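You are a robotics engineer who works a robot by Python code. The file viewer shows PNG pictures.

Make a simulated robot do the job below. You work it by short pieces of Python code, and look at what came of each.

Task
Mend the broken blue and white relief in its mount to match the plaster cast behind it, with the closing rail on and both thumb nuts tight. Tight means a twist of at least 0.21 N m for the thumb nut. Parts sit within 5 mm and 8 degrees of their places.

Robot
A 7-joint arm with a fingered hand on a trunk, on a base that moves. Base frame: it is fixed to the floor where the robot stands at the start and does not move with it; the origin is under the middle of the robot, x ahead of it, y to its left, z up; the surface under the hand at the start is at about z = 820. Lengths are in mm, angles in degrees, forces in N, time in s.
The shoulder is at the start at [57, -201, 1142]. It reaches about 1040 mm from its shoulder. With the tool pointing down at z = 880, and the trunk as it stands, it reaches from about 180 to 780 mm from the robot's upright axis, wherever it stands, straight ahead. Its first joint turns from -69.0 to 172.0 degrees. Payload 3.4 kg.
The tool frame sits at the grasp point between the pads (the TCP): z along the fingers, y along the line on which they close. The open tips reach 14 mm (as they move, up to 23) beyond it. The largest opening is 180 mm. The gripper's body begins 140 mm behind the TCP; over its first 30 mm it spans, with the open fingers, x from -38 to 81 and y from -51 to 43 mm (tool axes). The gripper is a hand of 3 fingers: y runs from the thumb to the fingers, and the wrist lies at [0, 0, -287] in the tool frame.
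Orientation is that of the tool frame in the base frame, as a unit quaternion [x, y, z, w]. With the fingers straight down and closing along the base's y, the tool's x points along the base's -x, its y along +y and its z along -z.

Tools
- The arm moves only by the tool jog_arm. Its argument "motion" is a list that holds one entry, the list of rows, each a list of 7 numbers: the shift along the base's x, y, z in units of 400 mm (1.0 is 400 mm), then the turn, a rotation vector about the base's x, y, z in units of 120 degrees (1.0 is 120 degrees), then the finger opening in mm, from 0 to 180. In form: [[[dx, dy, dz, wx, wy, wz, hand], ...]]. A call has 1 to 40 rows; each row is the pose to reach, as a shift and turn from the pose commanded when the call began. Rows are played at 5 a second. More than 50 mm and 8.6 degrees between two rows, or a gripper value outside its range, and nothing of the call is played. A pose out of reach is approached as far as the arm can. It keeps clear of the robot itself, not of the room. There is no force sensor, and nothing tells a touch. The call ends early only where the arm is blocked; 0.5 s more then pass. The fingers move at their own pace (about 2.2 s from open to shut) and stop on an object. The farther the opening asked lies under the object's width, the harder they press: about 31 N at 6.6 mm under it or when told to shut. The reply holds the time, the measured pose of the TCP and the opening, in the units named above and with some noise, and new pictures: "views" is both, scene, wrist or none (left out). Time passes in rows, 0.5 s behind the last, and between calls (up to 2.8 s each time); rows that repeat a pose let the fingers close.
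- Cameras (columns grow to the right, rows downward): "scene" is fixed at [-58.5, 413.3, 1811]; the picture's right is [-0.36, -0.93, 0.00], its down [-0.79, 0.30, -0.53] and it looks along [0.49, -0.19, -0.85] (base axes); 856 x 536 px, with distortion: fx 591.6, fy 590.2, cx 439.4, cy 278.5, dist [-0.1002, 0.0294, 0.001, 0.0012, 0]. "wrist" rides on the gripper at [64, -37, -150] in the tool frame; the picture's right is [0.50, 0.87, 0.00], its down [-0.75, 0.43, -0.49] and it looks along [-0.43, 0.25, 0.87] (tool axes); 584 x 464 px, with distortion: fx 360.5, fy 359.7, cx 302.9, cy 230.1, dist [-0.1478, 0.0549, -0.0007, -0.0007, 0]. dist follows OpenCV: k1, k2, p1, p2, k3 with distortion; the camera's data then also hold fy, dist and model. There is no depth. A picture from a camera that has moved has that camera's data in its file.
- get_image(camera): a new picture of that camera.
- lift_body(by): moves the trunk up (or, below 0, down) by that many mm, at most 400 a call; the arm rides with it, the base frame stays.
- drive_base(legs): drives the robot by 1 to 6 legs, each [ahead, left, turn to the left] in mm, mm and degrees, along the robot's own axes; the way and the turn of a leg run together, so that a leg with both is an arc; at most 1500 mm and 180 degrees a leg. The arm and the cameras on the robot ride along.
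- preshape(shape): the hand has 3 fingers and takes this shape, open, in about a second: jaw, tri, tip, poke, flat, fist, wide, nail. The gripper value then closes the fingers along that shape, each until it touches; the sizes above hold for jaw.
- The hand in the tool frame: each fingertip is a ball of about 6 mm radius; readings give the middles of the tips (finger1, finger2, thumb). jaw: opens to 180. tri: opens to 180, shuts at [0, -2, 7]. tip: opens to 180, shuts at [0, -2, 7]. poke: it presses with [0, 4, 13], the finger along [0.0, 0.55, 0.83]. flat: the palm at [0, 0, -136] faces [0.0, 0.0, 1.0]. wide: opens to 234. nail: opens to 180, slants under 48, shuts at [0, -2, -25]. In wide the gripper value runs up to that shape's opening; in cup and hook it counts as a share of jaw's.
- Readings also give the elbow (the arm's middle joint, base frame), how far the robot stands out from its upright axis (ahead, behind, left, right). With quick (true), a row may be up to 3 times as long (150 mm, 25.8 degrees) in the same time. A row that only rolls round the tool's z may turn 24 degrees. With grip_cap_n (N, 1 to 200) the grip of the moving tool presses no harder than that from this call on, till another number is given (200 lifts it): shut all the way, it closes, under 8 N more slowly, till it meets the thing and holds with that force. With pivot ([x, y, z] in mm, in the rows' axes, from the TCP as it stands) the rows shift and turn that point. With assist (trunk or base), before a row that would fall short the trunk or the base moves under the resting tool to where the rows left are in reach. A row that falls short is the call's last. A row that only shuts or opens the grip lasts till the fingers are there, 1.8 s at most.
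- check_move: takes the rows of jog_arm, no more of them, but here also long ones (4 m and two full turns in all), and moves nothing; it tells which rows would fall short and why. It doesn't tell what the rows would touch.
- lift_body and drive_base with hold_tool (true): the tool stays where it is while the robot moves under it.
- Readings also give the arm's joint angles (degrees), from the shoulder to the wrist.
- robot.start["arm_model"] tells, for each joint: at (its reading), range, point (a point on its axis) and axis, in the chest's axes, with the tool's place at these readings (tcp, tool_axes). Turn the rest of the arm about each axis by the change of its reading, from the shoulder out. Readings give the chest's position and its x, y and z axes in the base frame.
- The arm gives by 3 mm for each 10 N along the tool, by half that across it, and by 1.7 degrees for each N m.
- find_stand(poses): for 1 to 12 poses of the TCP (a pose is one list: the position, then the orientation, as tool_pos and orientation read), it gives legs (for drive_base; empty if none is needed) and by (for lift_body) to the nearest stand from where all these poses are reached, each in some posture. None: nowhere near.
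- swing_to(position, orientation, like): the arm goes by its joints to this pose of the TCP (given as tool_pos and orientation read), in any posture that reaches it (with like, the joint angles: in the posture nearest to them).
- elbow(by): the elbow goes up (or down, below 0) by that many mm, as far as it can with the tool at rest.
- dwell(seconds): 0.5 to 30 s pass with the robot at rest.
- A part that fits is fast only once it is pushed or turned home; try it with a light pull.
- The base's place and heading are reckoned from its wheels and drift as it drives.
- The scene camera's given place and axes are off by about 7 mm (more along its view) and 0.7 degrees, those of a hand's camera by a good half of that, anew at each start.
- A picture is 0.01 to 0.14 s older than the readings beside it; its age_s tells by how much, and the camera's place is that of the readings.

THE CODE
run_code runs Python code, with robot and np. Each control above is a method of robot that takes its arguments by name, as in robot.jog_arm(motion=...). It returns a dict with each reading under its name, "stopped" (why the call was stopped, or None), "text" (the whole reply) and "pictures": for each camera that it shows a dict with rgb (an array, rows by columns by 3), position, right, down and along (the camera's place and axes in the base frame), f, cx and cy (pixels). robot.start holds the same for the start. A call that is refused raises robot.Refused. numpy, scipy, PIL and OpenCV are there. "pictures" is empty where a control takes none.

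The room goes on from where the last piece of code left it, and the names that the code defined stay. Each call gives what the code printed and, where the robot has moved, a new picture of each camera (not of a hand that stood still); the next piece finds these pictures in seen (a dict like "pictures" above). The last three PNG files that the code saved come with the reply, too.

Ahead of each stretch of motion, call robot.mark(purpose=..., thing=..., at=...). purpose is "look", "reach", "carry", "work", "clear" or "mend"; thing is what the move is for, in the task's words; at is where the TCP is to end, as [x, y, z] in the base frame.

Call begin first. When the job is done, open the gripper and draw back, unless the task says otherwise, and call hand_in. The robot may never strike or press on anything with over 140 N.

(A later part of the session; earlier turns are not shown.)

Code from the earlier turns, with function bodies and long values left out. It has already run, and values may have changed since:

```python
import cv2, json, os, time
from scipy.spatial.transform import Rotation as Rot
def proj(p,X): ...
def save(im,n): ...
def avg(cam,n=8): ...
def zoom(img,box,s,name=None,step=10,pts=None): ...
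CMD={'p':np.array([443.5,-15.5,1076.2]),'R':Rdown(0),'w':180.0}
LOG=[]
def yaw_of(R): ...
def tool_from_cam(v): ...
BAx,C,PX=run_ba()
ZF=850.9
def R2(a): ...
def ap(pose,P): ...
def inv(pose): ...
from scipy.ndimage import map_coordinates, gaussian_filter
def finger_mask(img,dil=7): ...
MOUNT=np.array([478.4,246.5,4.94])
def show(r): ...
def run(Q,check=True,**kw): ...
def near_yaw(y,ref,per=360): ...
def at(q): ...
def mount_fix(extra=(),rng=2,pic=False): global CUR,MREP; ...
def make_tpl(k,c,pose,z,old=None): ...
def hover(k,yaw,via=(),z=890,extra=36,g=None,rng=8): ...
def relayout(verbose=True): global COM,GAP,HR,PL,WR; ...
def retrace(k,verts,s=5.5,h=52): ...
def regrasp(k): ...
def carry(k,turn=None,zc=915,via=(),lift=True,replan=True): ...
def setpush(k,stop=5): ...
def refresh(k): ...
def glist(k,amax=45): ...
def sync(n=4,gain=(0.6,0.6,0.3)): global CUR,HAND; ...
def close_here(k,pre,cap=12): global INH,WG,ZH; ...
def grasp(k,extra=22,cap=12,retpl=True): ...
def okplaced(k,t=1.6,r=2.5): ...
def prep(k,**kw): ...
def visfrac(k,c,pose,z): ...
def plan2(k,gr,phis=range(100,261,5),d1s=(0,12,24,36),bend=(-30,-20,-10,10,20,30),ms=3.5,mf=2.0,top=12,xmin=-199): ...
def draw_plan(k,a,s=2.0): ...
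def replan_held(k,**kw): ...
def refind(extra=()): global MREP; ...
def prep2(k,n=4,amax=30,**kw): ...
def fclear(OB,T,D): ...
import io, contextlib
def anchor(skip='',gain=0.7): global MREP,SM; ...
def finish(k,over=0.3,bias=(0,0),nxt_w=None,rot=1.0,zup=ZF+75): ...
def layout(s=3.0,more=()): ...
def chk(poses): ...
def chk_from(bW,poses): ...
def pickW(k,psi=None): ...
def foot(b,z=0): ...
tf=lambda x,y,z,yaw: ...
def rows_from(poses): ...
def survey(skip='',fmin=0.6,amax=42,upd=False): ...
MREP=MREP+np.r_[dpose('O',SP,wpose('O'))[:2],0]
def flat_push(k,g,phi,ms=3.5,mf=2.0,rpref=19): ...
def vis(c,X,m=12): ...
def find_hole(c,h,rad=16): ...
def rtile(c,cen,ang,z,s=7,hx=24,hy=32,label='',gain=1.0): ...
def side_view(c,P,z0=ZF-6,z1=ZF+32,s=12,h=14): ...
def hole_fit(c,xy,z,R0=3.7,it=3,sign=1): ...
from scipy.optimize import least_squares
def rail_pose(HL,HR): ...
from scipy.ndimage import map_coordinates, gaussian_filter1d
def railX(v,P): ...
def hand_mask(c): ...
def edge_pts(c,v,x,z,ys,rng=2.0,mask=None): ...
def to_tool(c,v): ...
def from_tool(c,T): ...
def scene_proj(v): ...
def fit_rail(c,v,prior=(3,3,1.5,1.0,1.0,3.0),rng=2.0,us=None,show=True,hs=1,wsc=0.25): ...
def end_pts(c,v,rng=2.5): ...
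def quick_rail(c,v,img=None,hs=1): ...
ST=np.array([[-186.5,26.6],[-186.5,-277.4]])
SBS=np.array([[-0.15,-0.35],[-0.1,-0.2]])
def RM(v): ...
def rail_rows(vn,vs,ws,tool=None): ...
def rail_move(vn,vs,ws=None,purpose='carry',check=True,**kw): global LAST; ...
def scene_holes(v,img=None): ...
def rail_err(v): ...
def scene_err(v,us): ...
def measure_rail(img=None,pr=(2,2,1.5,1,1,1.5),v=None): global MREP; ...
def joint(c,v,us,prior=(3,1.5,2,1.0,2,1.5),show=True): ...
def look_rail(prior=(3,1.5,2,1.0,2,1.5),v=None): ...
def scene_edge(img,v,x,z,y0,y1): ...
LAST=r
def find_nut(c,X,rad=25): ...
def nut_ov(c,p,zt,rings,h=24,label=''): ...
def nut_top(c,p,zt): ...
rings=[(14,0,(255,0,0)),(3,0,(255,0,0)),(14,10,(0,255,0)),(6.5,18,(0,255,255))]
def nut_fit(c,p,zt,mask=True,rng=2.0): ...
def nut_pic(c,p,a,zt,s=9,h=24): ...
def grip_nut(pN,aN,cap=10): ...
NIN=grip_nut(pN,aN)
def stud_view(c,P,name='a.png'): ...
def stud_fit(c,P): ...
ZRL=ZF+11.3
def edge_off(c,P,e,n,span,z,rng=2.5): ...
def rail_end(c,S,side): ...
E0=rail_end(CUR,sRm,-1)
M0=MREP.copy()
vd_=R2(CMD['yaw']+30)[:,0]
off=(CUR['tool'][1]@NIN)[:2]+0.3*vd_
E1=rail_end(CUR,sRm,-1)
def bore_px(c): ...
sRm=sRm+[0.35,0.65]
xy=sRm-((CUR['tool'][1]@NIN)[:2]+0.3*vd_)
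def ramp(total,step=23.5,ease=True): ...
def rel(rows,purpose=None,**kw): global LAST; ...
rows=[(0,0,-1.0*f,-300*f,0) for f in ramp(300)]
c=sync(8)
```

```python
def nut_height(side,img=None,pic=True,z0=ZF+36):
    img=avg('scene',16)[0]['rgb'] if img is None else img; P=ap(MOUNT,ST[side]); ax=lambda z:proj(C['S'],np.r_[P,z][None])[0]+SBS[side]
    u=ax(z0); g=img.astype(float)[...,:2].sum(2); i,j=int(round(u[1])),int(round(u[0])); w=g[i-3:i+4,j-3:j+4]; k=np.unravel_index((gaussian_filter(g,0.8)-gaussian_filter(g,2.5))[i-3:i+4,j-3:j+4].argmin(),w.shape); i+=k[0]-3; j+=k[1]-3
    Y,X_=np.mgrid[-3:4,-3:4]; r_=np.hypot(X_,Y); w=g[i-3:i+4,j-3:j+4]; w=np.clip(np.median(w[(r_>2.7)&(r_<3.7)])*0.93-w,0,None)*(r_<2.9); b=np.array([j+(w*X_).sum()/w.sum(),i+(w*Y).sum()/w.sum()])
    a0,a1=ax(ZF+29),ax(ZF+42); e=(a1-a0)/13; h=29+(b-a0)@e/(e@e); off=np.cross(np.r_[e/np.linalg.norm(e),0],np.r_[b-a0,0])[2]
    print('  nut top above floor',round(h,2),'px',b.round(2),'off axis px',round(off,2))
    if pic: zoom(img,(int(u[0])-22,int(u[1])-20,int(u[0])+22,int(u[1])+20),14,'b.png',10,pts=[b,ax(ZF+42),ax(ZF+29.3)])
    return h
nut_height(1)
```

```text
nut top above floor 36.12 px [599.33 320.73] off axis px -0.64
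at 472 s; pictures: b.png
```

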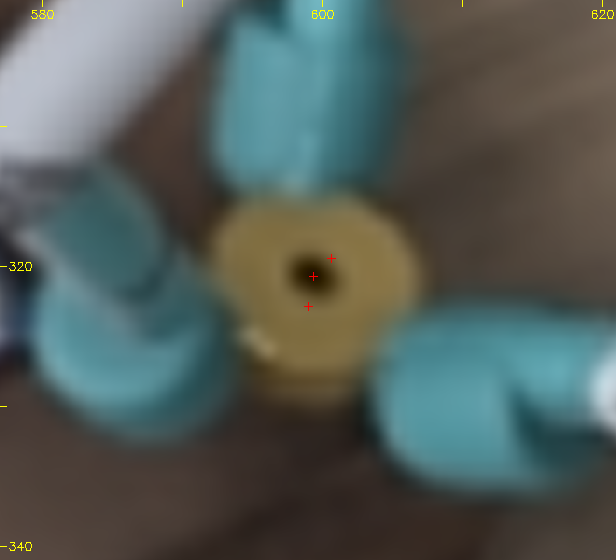

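```python
def nut_seen(zt,pic=True):
    pf,Rf=CUR['tool']; h=hole_fit(CUR,nut_top(CUR,pf[:2],zt),zt,3.2); p,a=nut_fit(CUR,h,zt); d=p-pf[:2]; e=R2(CMD['yaw']+30)[:,0]
    print('  nut - tcp',d.round(2),'along view',round(d@e,2),'sideways',round(d@[-e[1],e[0]],2),'flat',round(a,1),'vs fingers',round((a-CMD['yaw']+15)%30-15,1),'r',round(nut_fit.r,2),'n',nut_fit.n,'bore',(h-p).round(2))
    if pic: save(nut_ov(CUR,p,zt,rings,h=36),'a.png')
    return p,a
rows=[(0,0,0,0,38)]+[(0.6*f,-1.0*f,0,319*f,38) for f in ramp(319)]
r=rel(rows,'work'); c=sync(8); print(LAST['fingertips'],LAST['width'],LAST['joint angles']); print(rail_end(CUR,sRm,-1))
h=nut_height(1); p,a=nut_seen(ZF+38); print(p-sRm)
```

```text
t 476.6 pos [325.1, -41.5, 891.6] w 38.2 q [41, 100, -95, 134, 52, -48, -160] 
  sync [324.8 -41.6 890.7] 139.17 err [0.2 0.2 0.4] 0.1 tilt [-0.17  0.16]
[[21.9, 13.2, 7.8], [-21.7, 12.0, 6.3], [-0.1, -24.5, 6.9]] 38.2 [41.3, 100.2, -95.2, 133.6, 52.4, -48.2, -160.1]
{'far': (-0.55, 9, 0.05), 'near': (-0.95, 9, 0.78), 'end': (nan, 0, 0)}
  nut top above floor 33.78 px [599.28 321.48] off axis px -0.36
  nut - tcp [ 2.22 -0.78] along view -2.33 sideways 0.35 flat 27.4 vs fingers 8.2 r 13.06 n 120 bore [-0.18 -0.14]
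[ 2.32013851 -0.98775595]
at 477 s; pictures: scene, wrist, b.png, a.png
```

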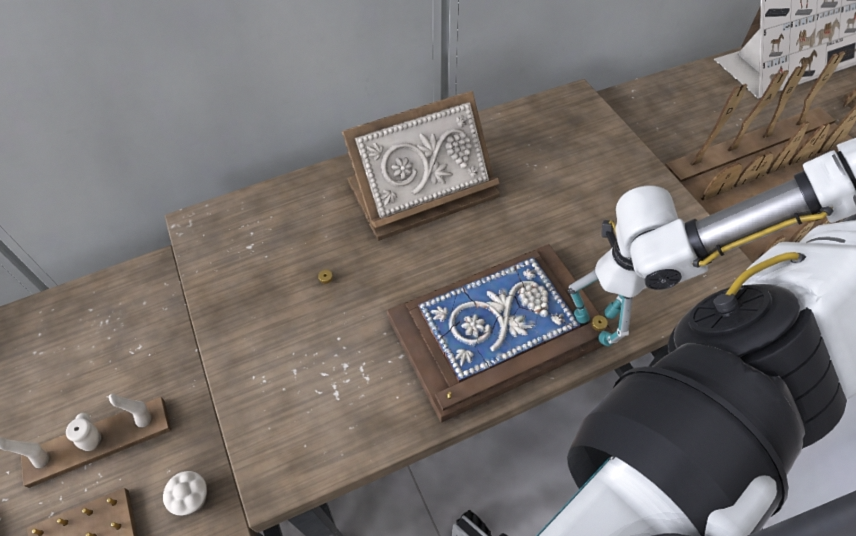

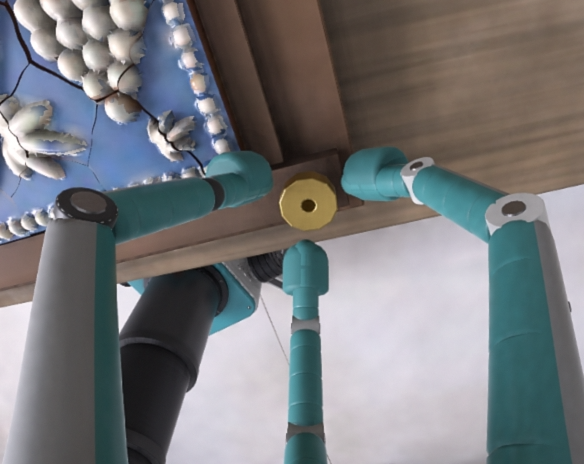

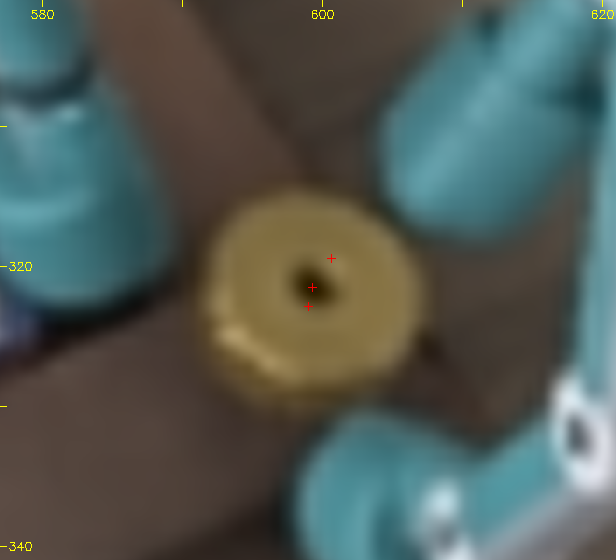

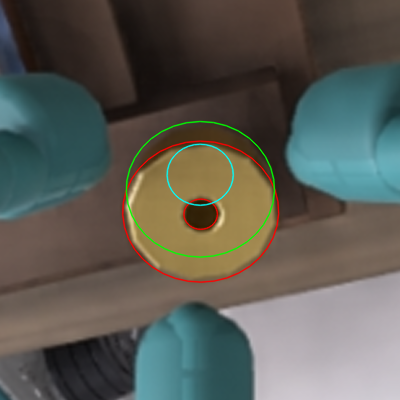

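```python
def nut_z(S):
    """height of the head's top at which its centre falls on the stud's axis"""
    z=ZF+nut_z.h
    with contextlib.redirect_stdout(io.StringIO()):
        p,a=nut_seen(z,False)
    d=S-CUR['position'][:2]; e=d/np.linalg.norm(d); dz=((p-S)@e)*(CUR['position'][2]-z)/np.linalg.norm(d); return z+dz-ZF
nut_z.h=33.5
def head_px(img,side):
    P=ap(MOUNT,ST[side]); u=proj(C['S'],np.r_[P,ZF+30][None])[0]; i,j=int(u[1]),int(u[0]); f=img[i-13:i+14,j-13:j+14].astype(float); y=(f[...,1]-f[...,2])-0.0*f[...,0]; w=np.clip((y-14)/22,0,1)*(f[...,0]>f[...,1]); Y,X_=np.mgrid[-13:14,-13:14]
    return np.array([j+(w*X_).sum()/w.sum(),i+(w*Y).sum()/w.sum()]),w.sum()
img0=avg('scene',16)[0]['rgb']; print(head_px(img0,1),nut_z(sRm))
dz=ZF+34.4-CMD['p'][2]
rows=[(0,0,dz*0.7,5,36),(0,0,dz,7,36),(0,0,dz,7,0)]+[(0,0,dz-0.6-0.9*f,7-330*f,0) for f in ramp(330)]+[(0,0,dz-1.5,-323,38)]+[(0,0,dz-1.5,-323+330*f,38) for f in ramp(330)]
print(len(rows)); r=rel(rows,'work'); c=sync(8); print(LAST['fingertips'],LAST['width'],LAST['joint angles']); print(rail_end(CUR,sRm,-1))
img1=avg('scene',16)[0]['rgb']; h=nut_height(1,img1,z0=ZF+33); print(head_px(img1,1),nut_z(sRm)); p,a=nut_seen(ZF+32.5); print(p-sRm)
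```

```text
(array([598.97311047, 322.28561047]), np.float64(187.63636363636363)) 32.82098696183925
36
t 486.2 pos [324.2, -42.2, 883.1] w 37.8 q [35, 100, -90, 133, 52, -47, -166] 
  sync [324.2 -42.4 883.5] 146.24 err [-0.9 -1.3 -1.1] 0.1 tilt [-0.06 -0.13]
[[22.0, 13.0, 6.7], [-21.7, 12.0, 6.3], [-0.1, -24.5, 6.9]] 37.8 [34.7, 99.9, -89.7, 133.3, 51.6, -47.1, -165.9]
{'far': (-1.73, 8, 0.14), 'near': (-2.0, 9, 0.04), 'end': (0.95, 1, 0.0)}
  nut top above floor 33.01 px [599.19 321.69] off axis px -0.34
(array([598.86174104, 322.59595221]), np.float64(186.4090909090909)) 34.623274114525884
  nut - tcp [-0.62  0.33] along view 0.64 sideways -0.29 flat 1.8 vs fingers 5.6 r 13.5 n 109 bore [-0.14 -0.09]
[-1.08433491 -0.65428414]
at 486 s; pictures: scene, wrist, b.png, a.png
```

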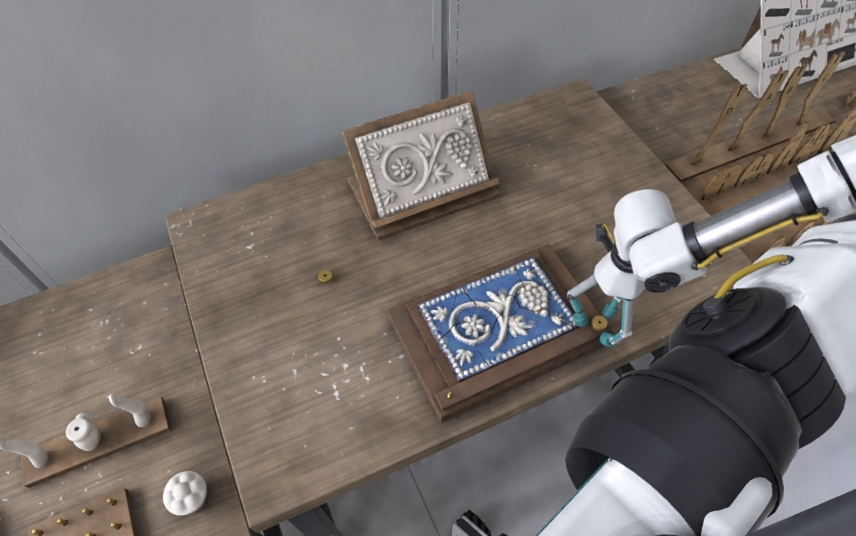

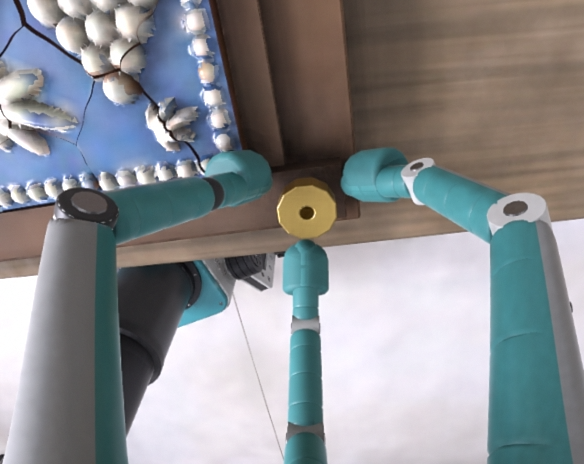

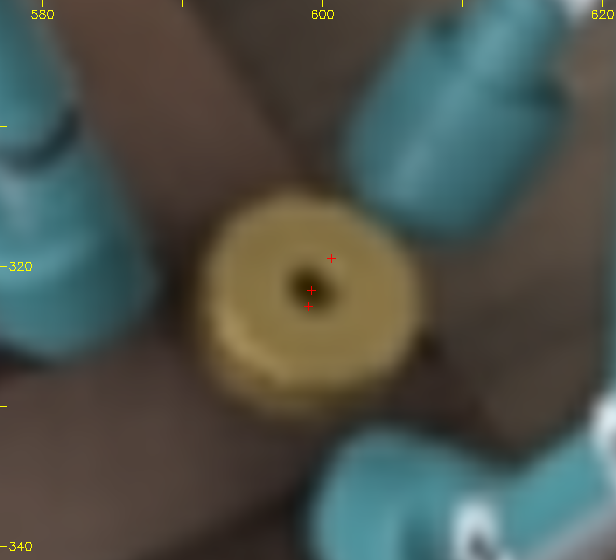

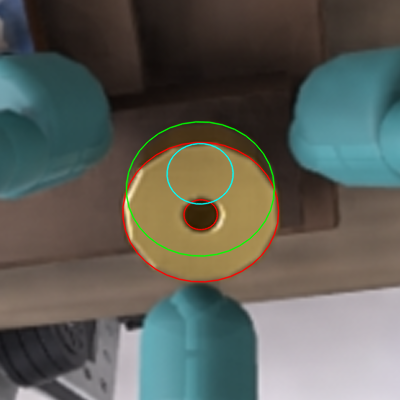

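```python
def tang():
    T=np.array(LAST['fingertips']); a0=np.radians([30,150,270]); return (np.degrees((np.arctan2(T[:,1],T[:,0])-a0+np.pi)%(2*np.pi)-np.pi)).round(1),np.hypot(T[:,0],T[:,1]).round(1)
def stroke(deg,dz,pre=(0,0,0,0),**kw):
    x,y,z,a=pre; rows=([(x,y,z,a,38)] if np.abs(pre).max()>0 else [])+[(x,y,z,a,0)]+[(x,y,z+dz*f,a-deg*f,0) for f in ramp(deg)]
    r=rel(rows,'work',**kw); sync(6); print('  tips',tang(),'w',LAST['width'],'J7',LAST['joint angles'][6]); return r
def back(deg,**kw):
    r=rel([(0,0,0,0,38)]+[(0,0,0,deg*f,38) for f in ramp(deg)],'work',**kw); sync(8); print('  J7',LAST['joint angles'][6]); return r
stroke(330,-1.25,(-0.8,0.3,0,0)); p,a=nut_seen(CUR['tool'][0][2]-0.9)
```

```text
t 491.2 pos [323.1, -42.0, 883.2] w 24.1 q [52, 100, -105, 133, 52, -50, 162] 
  sync [323.5 -41.9 882.4] -183.94 err [0.1 0.2 0.4] -0.3 tilt [-0.19  0.09]
  tips (array([ 0.3, -4.4, -3.2]), array([18.6, 16.8, 16.2])) w 24.1 J7 162.3
  nut - tcp [-0.41 -0.42] along view 0.55 sideways 0.2 flat 4.3 vs fingers 8.2 r 13.64 n 58 bore [-0.08 -0.03]
at 491 s; pictures: scene, wrist, a.png
```

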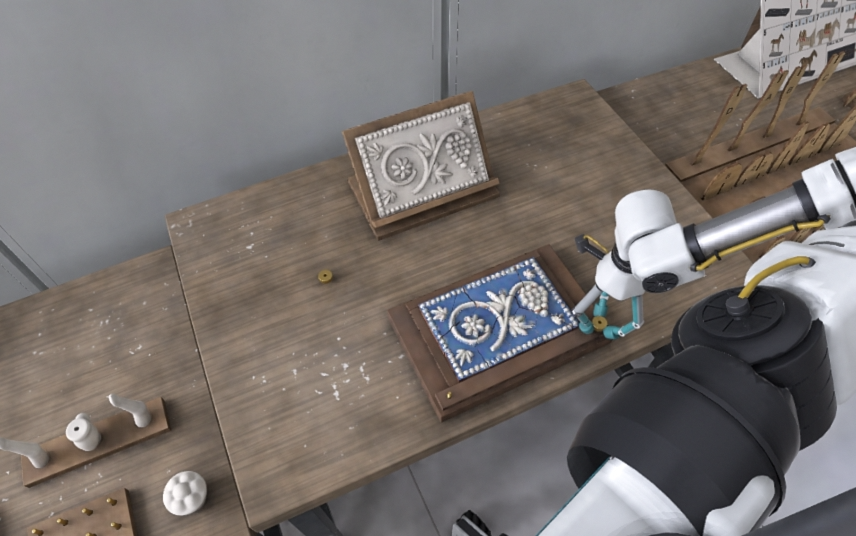

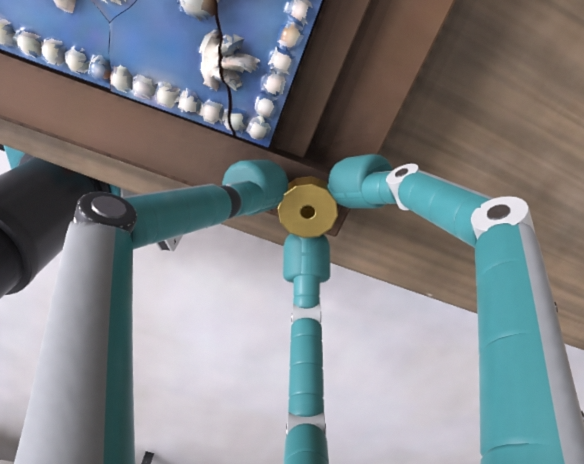

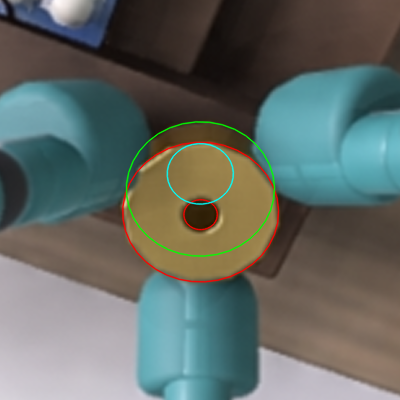

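```python
back(332); E=rail_end(CUR,sRm,-1); print(E)
img2=avg('scene',16)[0]['rgb']; h=nut_height(1,img2,z0=ZF+32); print(head_px(img2,1)); p,a=nut_seen(ZF+30.5); print(p-sRm)
sx=(E['far'][0]+0.4+E['near'][0]+0.3)/2; print('top by wrist',30.5-((p-sRm)@R2(MREP[2])[:,0]-sx)/0.49)
```

```text
t 495.9 pos [323.2, -41.7, 883.0] w 38.8 q [24, 100, -81, 133, 51, -45, -166] 
  sync [323.6 -42.  882.4] 148.16 err [ 0.1 -0.1  0.2] 0.2 tilt [-0.19 -0.07]
  J7 -166.3
{'far': (-1.7, 8, 0.18), 'near': (-2.0, 7, 0.02), 'end': (0.9, 1, 0.0)}
  nut top above floor 32.63 px [599.19 321.82] off axis px -0.29
(array([598.74368408, 322.87147412]), np.float64(185.3181818181818))
  nut - tcp [-0.52  0.06] along view 0.52 sideways -0.04 flat 3.3 vs fingers 5.2 r 13.59 n 113 bore [-0.1 -0.1]
[-1.63580006 -0.53592151]
top by wrist 30.850969992919183
at 496 s; pictures: scene, wrist, b.png, a.png
```

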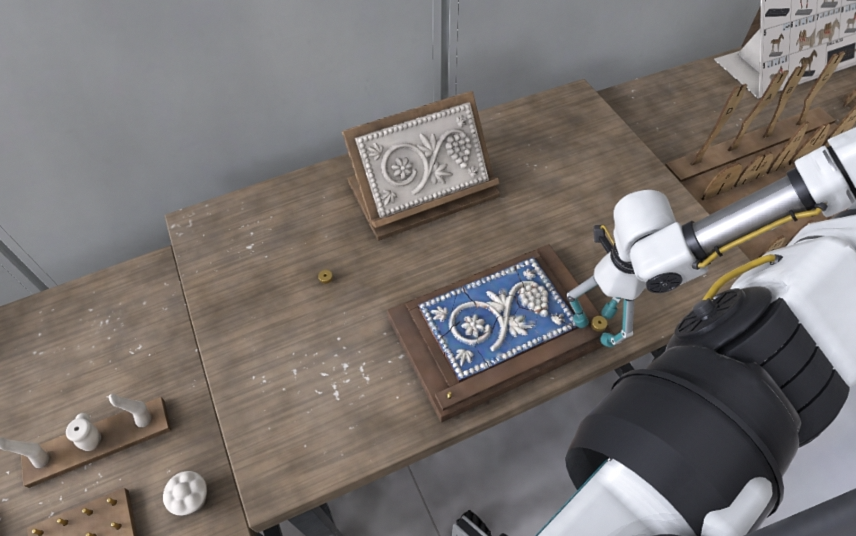

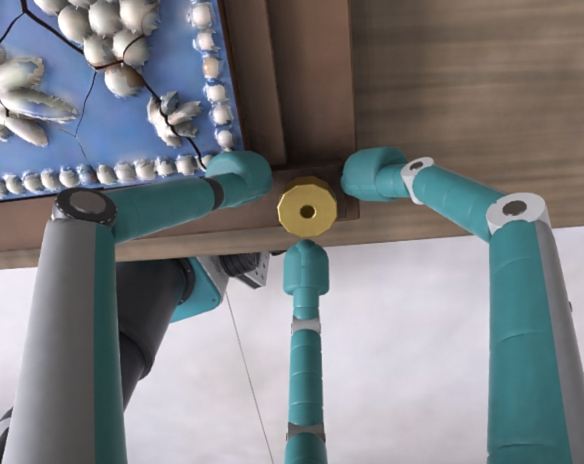

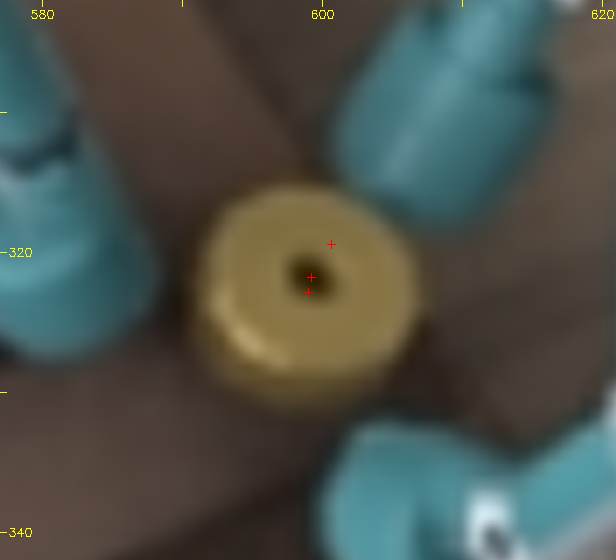

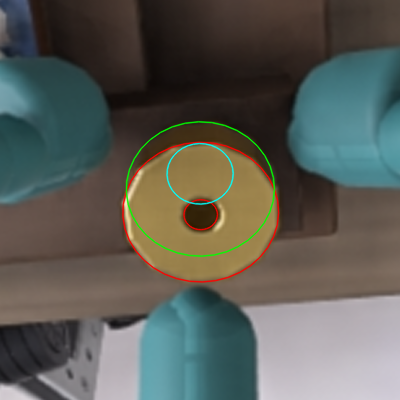

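```python
print(LAST['elbow'],LAST['joint angles'])
stroke(330,-0.9,(-0.4,0.1,0,0)); p,a=nut_seen(CUR['tool'][0][2]-0.5); print(LAST['elbow'])
```

```text
[159.3, -234.4, 1439.4] [24.3, 100.2, -80.8, 133.2, 51.0, -45.3, -166.3]
t 500.9 pos [323.7, -40.7, 882.5] w 24.0 q [48, 100, -102, 134, 52, -49, 161] 
  sync [323.8 -41.8 881.5] -181.87 err [1.1 0.1 0. ] -0.1 tilt [0.03 0.05]
  tips (array([ 2.7, -2.4,  2.3]), array([17.6, 17.9, 17.1])) w 24.0 J7 160.7
  nut - tcp [-1.33 -1.1 ] along view 1.69 sideways 0.35 flat 7.1 vs fingers 9.0 r 13.63 n 60 bore [-0.07 -0.02]
[144.7, -238.1, 1419.7]
at 501 s; pictures: scene, wrist, a.png
```

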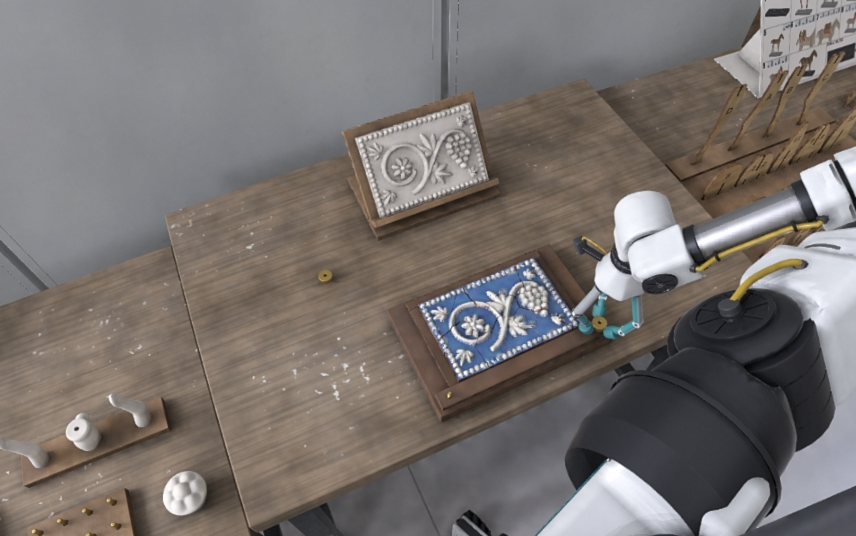

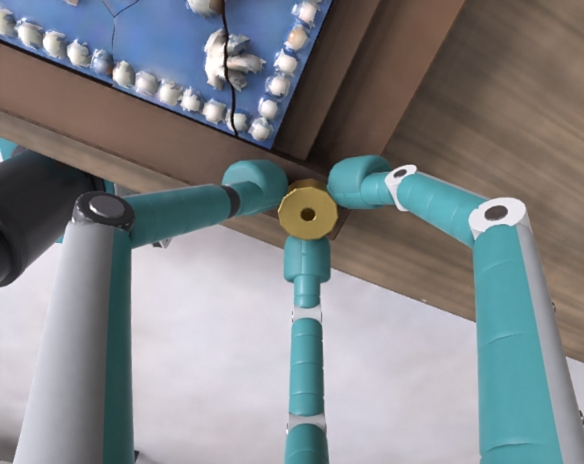

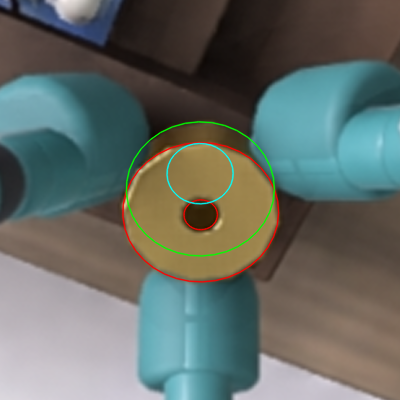

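```python
def gauge(side,S,E0,h0):
    E=rail_end(CUR,S,1 if side==0 else -1); img=avg('scene',16)[0]['rgb']; hp=head_px(img,side); p,a=nut_seen(ZF+h0)
    sx=np.nanmean([E['far'][0]-E0[0],E['near'][0]-E0[1]]); e=R2(CMD['yaw']+30)[:,0]; ex=R2(MREP[2])[:,0]
    h=h0+((p-S)@ex-sx)/(0.49*(e@ex)); print('  ',E,'head px',hp[0].round(2),round(hp[1]),'top by wrist',round(h,2)); return h,p,a
back(333); h,p,a=gauge(1,sRm,(-0.4,-0.3),30)
```

```text
t 505.7 pos [324.5, -40.2, 881.7] w 36.8 q [21, 101, -78, 134, 50, -44, -168] 
  sync [323.9 -41.1 881.7] 151.2 err [0.2 1.2 0.4] 0.1 tilt [0.26 0.11]
  J7 -168.3
  nut - tcp [-0.28 -1.2 ] along view 0.31 sideways 1.19 flat 6.8 vs fingers 5.6 r 13.52 n 112 bore [-0.06 -0.11]
   {'far': (-1.2, 7, 0.25), 'near': (-1.7, 9, 0.06), 'end': (0.7, 2, 0.15)} head px [598.66 323.18] 184 top by wrist 29.99
at 506 s; pictures: scene, wrist, a.png
```

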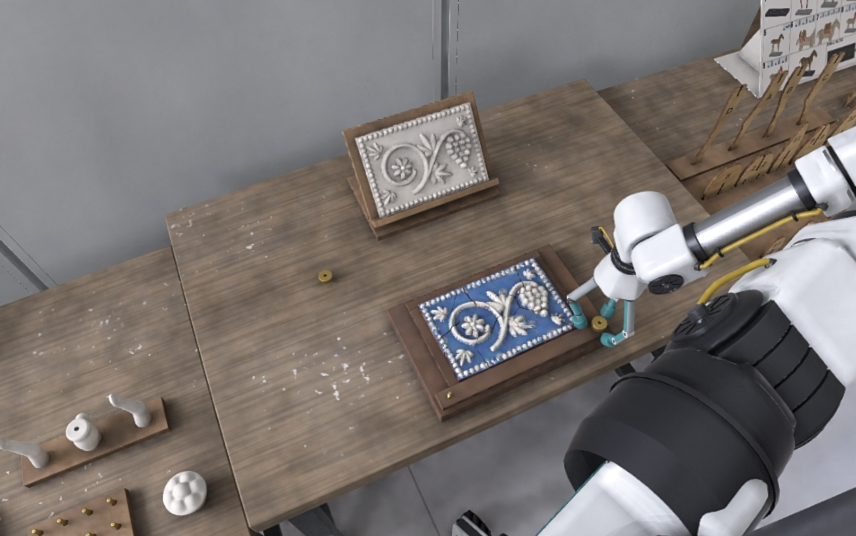

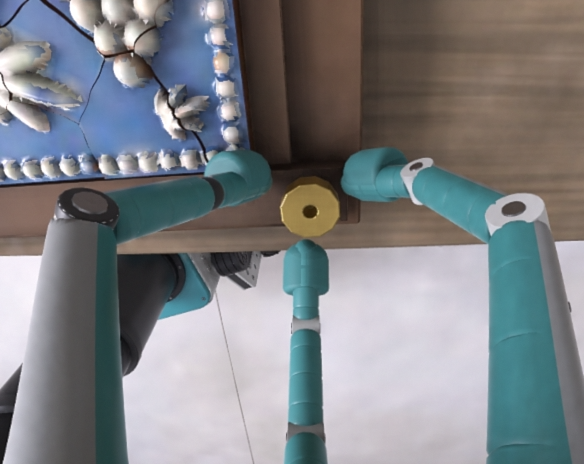

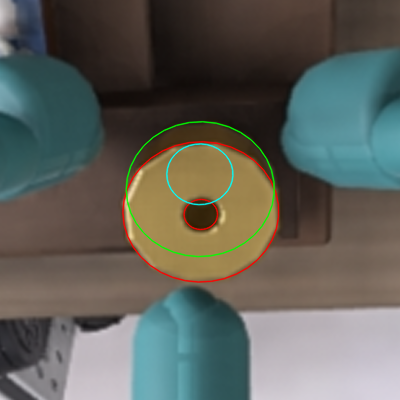

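```python
def yaw_meas(n=12):
    v,_=avg('wrist',n); return near_yaw(yaw_of(tool_from_cam(v)[1]),CMD['yaw'])
def seg(deg,dz,pre=None,**kw):
    x,y,z,a=pre or (0,0,0,0); rows=([(x,y,z,a,38),(x,y,z,a,0)] if pre else [])+[(x,y,z+dz*f,a-deg*f,0) for f in ramp(deg)]
    r=rel(rows,'work',**kw); yc=CMD['yaw']; ym=yaw_meas(); sync(6); t,rr=tang(); print('  tips lag',t,t.mean().round(1),rr,'w',LAST['width'],'J7',LAST['joint angles'][6],'wrist lag',round(ym-yc,2)); p,a=nut_seen(CUR['tool'][0][2]-0.8); return t.mean(),a,r['stopped']
for i in range(3):
    lag,a,st=seg(110,-0.25,(-0.2,-0.9,0,0) if i==0 else None,grip_cap_n=20)
    if lag<-5 or st: break
```

```text
t 508.1 pos [326.5, -42.4, 880.8] w 20.5 q [30, 101, -85, 134, 51, -46, -60] 
  sync [325.1 -42.4 881.1] 41.01 err [ 2.3 -0.7 -1. ] -0.3 tilt [ 0.22 -0.17]
  tips lag [1.4 4.4 0.4] 2.1 [17.7 15.3 15.1] w 20.5 J7 -59.7 wrist lag -0.32
  nut - tcp [-0.98  1.29] along view 0.91 sideways 1.35 flat 18.5 vs fingers 7.5 r 13.67 n 53 bore [-0.06 -0.06]
t 509.8 pos [324.1, -44.0, 881.0] w 21.2 q [41, 100, -95, 133, 52, -48, 49] 
  sync [324.3 -43.4 880.9] -69.14 err [-1.4 -1.6  0.2] -0.2 tilt [-0.18 -0.17]
  tips lag [ 0.5 -3.4 -1.3] -1.4 [17.8 15.8 13.6] w 21.2 J7 48.7 wrist lag -0.25
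  nut - tcp [2.04 1.22] along view 0.82 sideways 2.23 flat 28.6 vs fingers 7.8 r 13.75 n 51 bore [-0.02  0.01]
t 511.8 pos [322.3, -41.3, 880.1] w 21.3 q [45, 100, -99, 134, 51, -48, 158] 
  sync [323.4 -41.8 880.5] -179.12 err [-1.4  2.6 -0.5] 0.0 tilt [0.1  0.25]
  tips lag [ 0.5 -1.6 -0.8] -0.6 [17.8 15.3 15.1] w 21.3 J7 158.3 wrist lag 0.03
  nut - tcp [ 0.84 -1.71] along view 0.16 sideways 1.9 flat 10.3 vs fingers 9.5 r 13.64 n 53 bore [-0.09 -0.02]
at 512 s; pictures: scene, wrist, a.png
```

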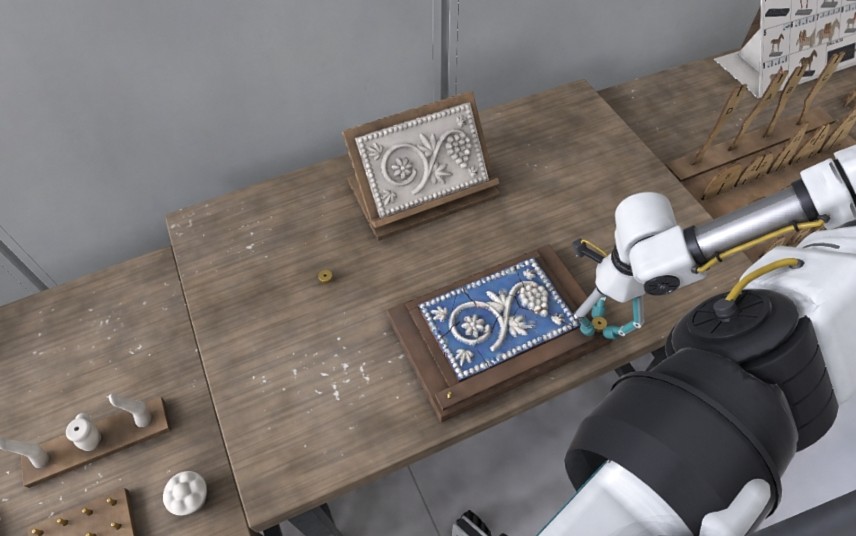

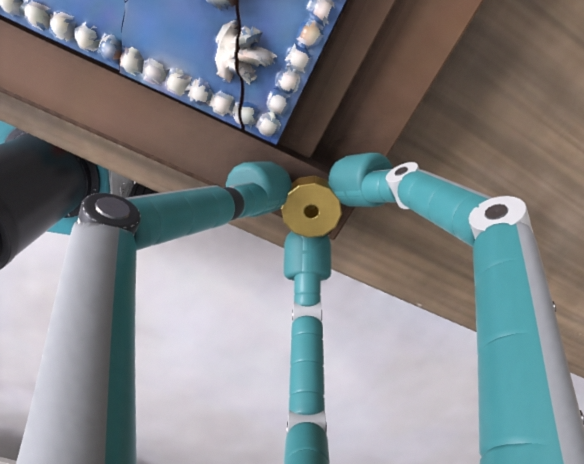

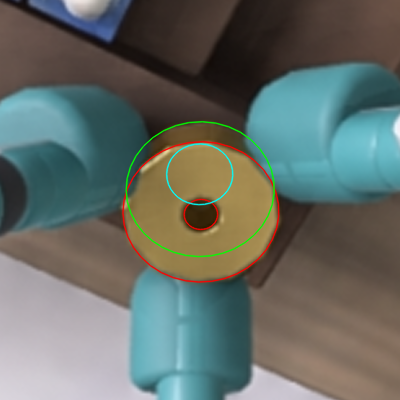

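```python
back(330); h,p,a=gauge(1,sRm,(-0.4,-0.3),29.2); print(CUR['tool'][0][2]-ZF)
img=avg('scene',16)[0]['rgb']; zoom(img,(575,303,625,345),14,'b.png',10)
```

```text
t 516.5 pos [322.6, -41.4, 879.5] w 37.6 q [21, 100, -78, 133, 50, -44, -168] 
  sync [322.9 -41.7 880.5] 151.03 err [-0.9  0.3 -0.2] 0.3 tilt [-0.09 -0.06]
  J7 -168.2
  nut - tcp [ 1.1  -0.19] along view -1.1 sideways 0.21 flat 10.1 vs fingers 9.0 r 13.54 n 117 bore [-0.11 -0.09]
   {'far': (-1.13, 6, 0.19), 'near': (-1.45, 9, 0.28), 'end': (0.35, 2, 0.45)} head px [598.56 323.3 ] 183 top by wrist 28.69
29.570027732840003
at 517 s; pictures: scene, wrist, a.png, b.png
```

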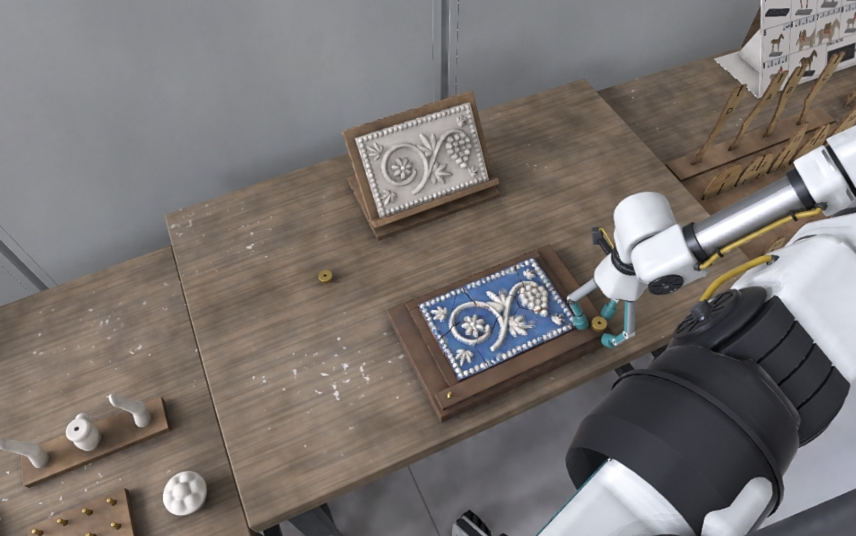

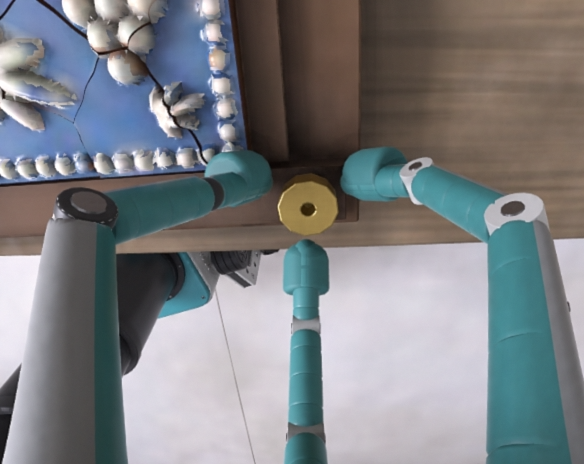

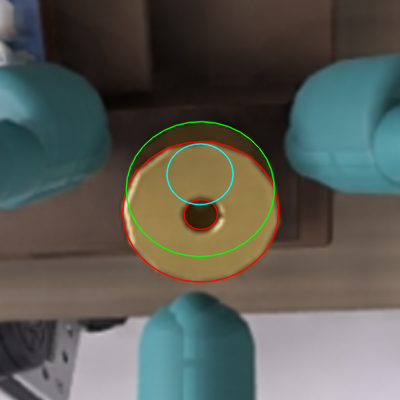

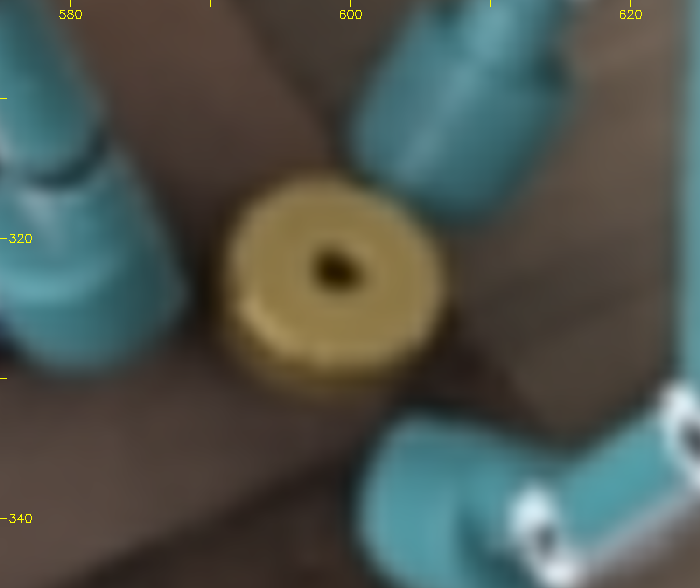

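```python
for i in range(3):
    a_prev=a; lag,a,st=seg(110,-0.25,(0.7,-0.2,0,0) if i==0 else None,grip_cap_n=20); slip=(a-a_prev+110+15)%30-15; print('  slip mod 30',round(slip,1))
    if lag<-5 or st or abs(slip)>5: break
```

```text
t 519.1 pos [325.7, -42.3, 880.6] w 23.9 q [29, 100, -84, 133, 51, -46, -60] 
  sync [324.5 -42.3 880.3] 41.05 err [ 1.5 -0.7  0.2] 0.0 tilt [-0.25 -0.18]
  tips lag [ 1.9 -7.4 -0.7] -2.1 [16.3 16.5 15.9] w 23.9 J7 -60.0 wrist lag 0.08
  nut - tcp [0.58 0.93] along view 1.06 sideways -0.24 flat 22.2 vs fingers 11.2 r 13.67 n 52 bore [-0.06 -0.08]
  slip mod 30 2.2
t 520.9 pos [325.3, -43.4, 878.8] w 24.5 q [37, 100, -92, 133, 51, -48, 49] 
  sync [324.7 -43.  879.7] -68.86 err [ 0.4 -1.1 -1.1] 0.1 tilt [-0.07 -0.22]
  tips lag [ -5.8 -12.8  -2. ] -6.9 [18.3 16.3 16.8] w 24.5 J7 49.0 wrist lag 0.14
  nut - tcp [-0.12 -0.06] along view -0.06 sideways -0.12 flat 12.6 vs fingers -8.5 r 13.75 n 54 bore [-0.08 -0.02]
  slip mod 30 10.4
at 521 s; pictures: scene, wrist, a.png
```

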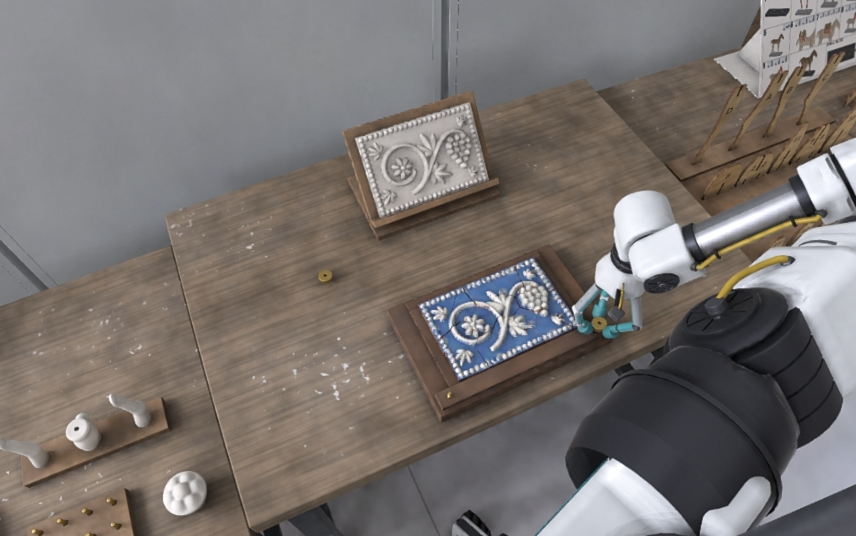

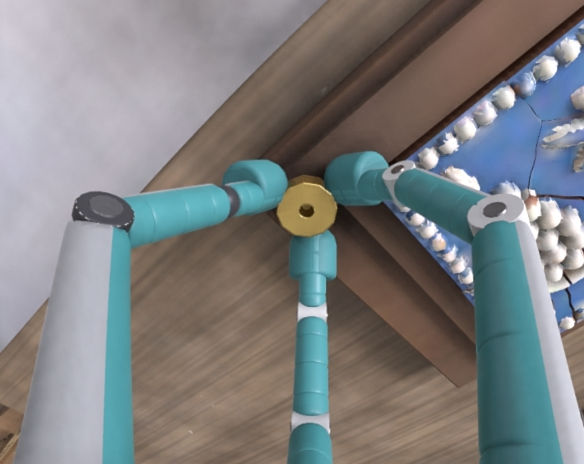

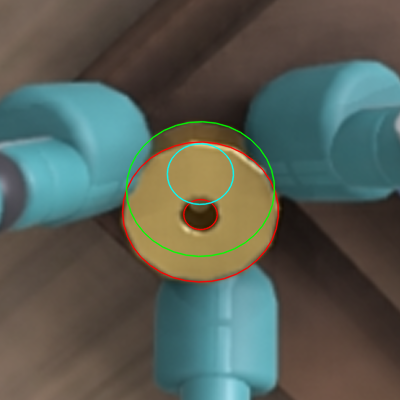

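```python
def img_turn(c0,c1,z=ZF+12):
    """turn and shift of the hand between two pictures, from the mount's texture"""
    pf=c0['tool'][0]; s=2; h=130; c1=dict(c0,rgb=c1['rgb']); A=[]
    m=(finger_mask(c0['rgb'],14)|finger_mask(c1['rgb'],14)).astype(np.uint8)
    for poly in ([(40,170),(150,170),(150,463),(0,463),(0,300)],[(440,170),(583,170),(583,463),(440,463)],[(260,160),(355,160),(355,463),(260,463)],[(360,150),(500,170),(500,260),(360,220)]): cv2.fillPoly(m,[np.array(poly)],1)
    g0,g1=[gaussian_filter(np.log(c['rgb'].astype(float).sum(2)+30),0.8) for c in (c0,c1)]; g0,g1=[g-gaussian_filter(g,8) for g in (g0,g1)]
    X,Y=np.meshgrid(np.arange(-215,25,1.0),np.arange(-305,52,1.0)); P=ap(MREP,np.c_[X.ravel(),Y.ravel()]); P=np.c_[P,np.full(len(P),z)]; d=P-c0['position']; P=P[d@c0['along']>0.7*np.linalg.norm(d,axis=1)]; u=proj(c0,P)
    ok=(u[:,0]>8)&(u[:,0]<575)&(u[:,1]>8)&(u[:,1]<455); P,u=P[ok],u[ok]; ok=m[u[:,1].astype(int),u[:,0].astype(int)]==0; P,u=P[ok],u[ok]; f0=map_coordinates(g0,[u[:,1],u[:,0]],order=1)
    def res(q):
        Q=P.copy(); Q[:,:2]=(P[:,:2]-pf[:2]-q[:2])@R2(q[2])+pf[:2]; Q[:,2]-=q[3]; w=proj(c0,Q); return map_coordinates(g1,[w[:,1],w[:,0]],order=1,mode='nearest')-f0
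    o=least_squares(res,np.zeros(4),loss='soft_l1',f_scale=0.03,diff_step=None,x_scale=[1,1,0.3,1],jac=lambda q:np.stack([(res(q+e)-res(q-e))/(2*e.sum()) for e in np.diag([.1,.1,.05,.1])],1))
    print('  hand moved x,y,turn,z',o.x.round(3),'n',len(P),'rms',np.sqrt(np.mean(o.fun**2)).round(4),'of',np.std(f0).round(4)); return o.x
def twist(deg,step=8,**kw):
    n=int(np.ceil(deg/step)); r=rel([(0,0,0,-deg*(i+1)/n,0) for i in range(n)],'work',**kw); yc=CMD['yaw']; ym=yaw_meas(24); sync(6); t,rr=tang(); print('  tips lag',t,t.mean().round(1),rr,'w',LAST['width'],'J7',LAST['joint angles'][6],'wrist lag',round(ym-yc,2)); p,a=nut_seen(CUR['tool'][0][2]-0.8); return t.mean(),a,r['stopped']
a_prev=a; lag,a,st=twist(24,grip_cap_n=200); print('nut turned (mod 30)',round((a_prev-a)%30,1))
```

```text
t 522.1 pos [324.8, -43.7, 878.8] w 24.5 q [38, 100, -93, 133, 52, -48, 72] 
  sync [324.6 -43.5 879.5] -92.62 err [-0.2 -0.9 -0.6] 0.4 tilt [-0.17 -0.18]
  tips lag [ -6.3 -11.8  -1.8] -6.6 [16.4 15.  16.1] w 24.5 J7 72.4 wrist lag 0.4
  nut - tcp [-0.21  0.08] along view -0.16 sideways -0.15 flat 18.7 vs fingers -8.7 r 13.72 n 53 bore [ 0.   -0.05]
nut turned (mod 30) 23.9
at 522 s; pictures: scene, wrist, a.png
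```

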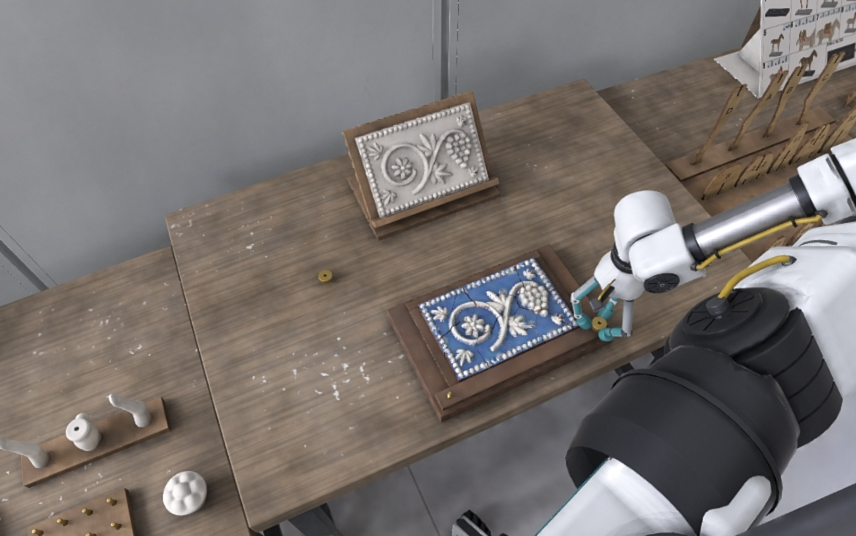

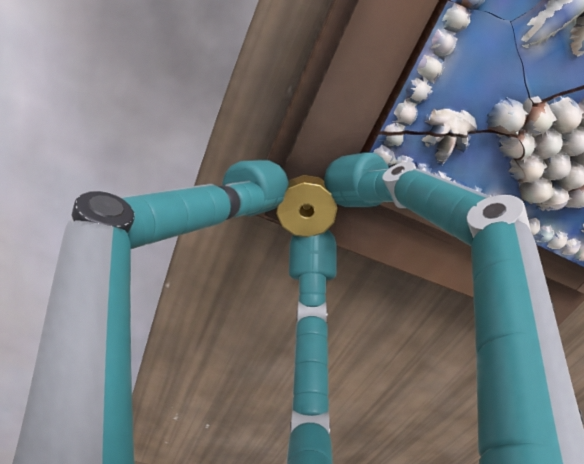

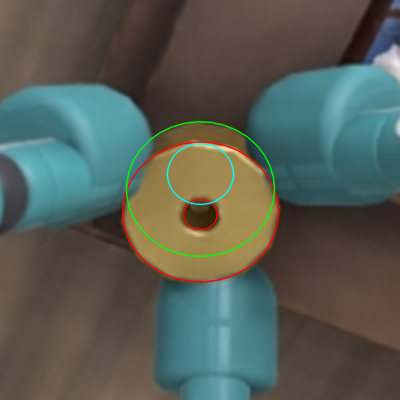

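```python
for d_ in (45,45):
    a_prev=a; lag,a,st=twist(d_,15); print('nut fell behind (mod 30)',round((a-a_prev+d_+8)%30-8,1))
    if lag<-13 or st: break
```

```text
t 523.3 pos [322.0, -39.0, 878.7] w 21.9 q [40, 100, -94, 133, 52, -48, 117] 
  sync [323.2 -39.  879.7] -137.29 err [-2.4  4.5  0.5] 0.5 tilt [-0.44  0.43]
  tips lag [ 3.5 88.3  0. ] 30.6 [17.4 15.6 13. ] w 21.9 J7 116.6 wrist lag 0.54
  nut - tcp [ 1.35 -1.17] along view 0.71 sideways 1.63 flat 6.8 vs fingers -5.9 r 13.66 n 51 bore [-0.14 -0.07]
nut fell behind (mod 30) 3.1
t 524.7 pos [326.8, -45.4, 884.6] w 0.0 q [42, 100, -95, 134, 52, -48, 162] 
  sync [326.8 -45.8 884. ] -183.23 err [ 3.6 -6.8  4.3] -0.9 tilt [-0.06 -0.19]
  tips lag [ 142.7  131.  -179.1] 31.5 [22.2 12.6 12.2] w 0.0 J7 162.0 wrist lag -0.95
numpy/_core/fromnumeric.py:3860: RuntimeWarning: Mean of empty slice.
  return _methods._mean(a, axis=axis, dtype=dtype,
  nut - tcp [-8.46  3.74] along view 5.87 sideways -7.15 flat 0.0 vs fingers 3.2 r 13.5 n 0 bore [0. 0.]
nut fell behind (mod 30) 8.2
at 525 s; pictures: scene, wrist, a.png
```

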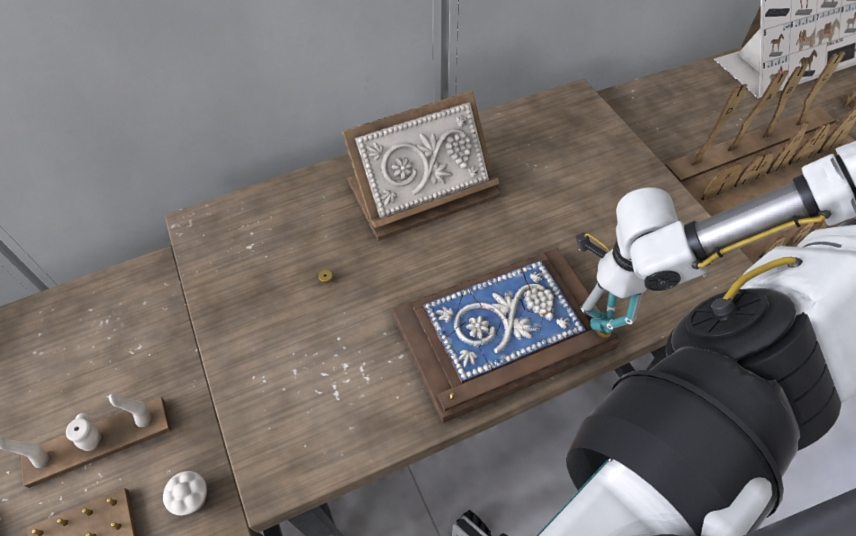

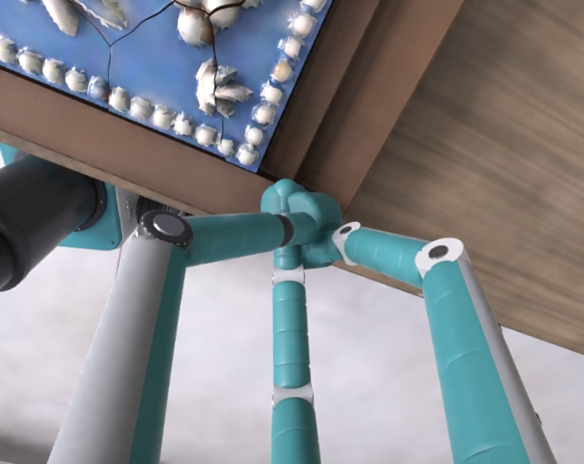

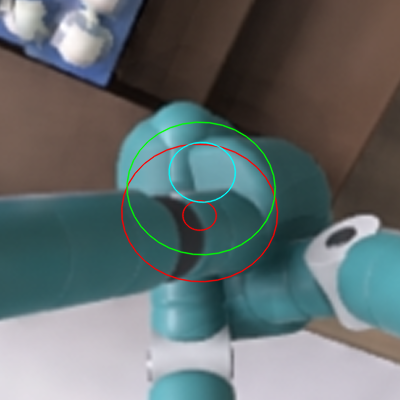

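```python
print(LAST['fingertips'])
rows=[(0,0,7,0,0),(0,0,18,0,0),(0,0,28,0,20),(0,0,34,0,44),(0,0,34,0,44)]
r=rel(rows,'mend',grip_cap_n=10); c=sync(8); print(LAST['fingertips'],LAST['width'])
Mold=MREP.copy(); im=refind(); anchor('',0.8); survey(); print(MREP-Mold); save(im,'a.png')
img=avg('scene',16)[0]['rgb']; zoom(img,(385,235,635,430),5,'b.png',10)
```

```text
[[-22.0, 2.8, -1.8], [2.4, -12.4, 2.5], [-0.2, 12.2, 0.7]]
t 526.1 pos [323.4, -41.8, 913.8] w 43.7 q [42, 104, -93, 137, 56, -50, 160] 
  sync [322.9 -41.7 913.8] -183.08 err [-3.8  4.1 -4.2] 0.3 tilt [0.06 0.07]
[[24.4, 13.5, 8.3], [-24.4, 14.1, 6.4], [0.3, -27.8, 6.5]] 43.7
  coarse [  0.072 -10.     -6.     -2.   ] 2835
  mount [485.4  238.65   2.29] shift at hand [-0.01 -0.05  0.02] tilt,dz [ 0.01 -0.03  0.1 ] n 83
   anchor [0.46 0.22] ['P', 'C', 'K']
   others (moved | vs target): {'P': ([-1.2, 0.4, -1.0], [-0.2, -0.2, -0.5]), 'C': ([0.8, -0.1, -0.1], [0.0, 0.6, 0.3]), 'K': ([0.1, 0.0, -0.3], [0.6, 0.1, -0.1])}
[ -3.39885001 -10.51037156  -2.09140346]
at 526 s; pictures: scene, wrist, a.png, b.png
```

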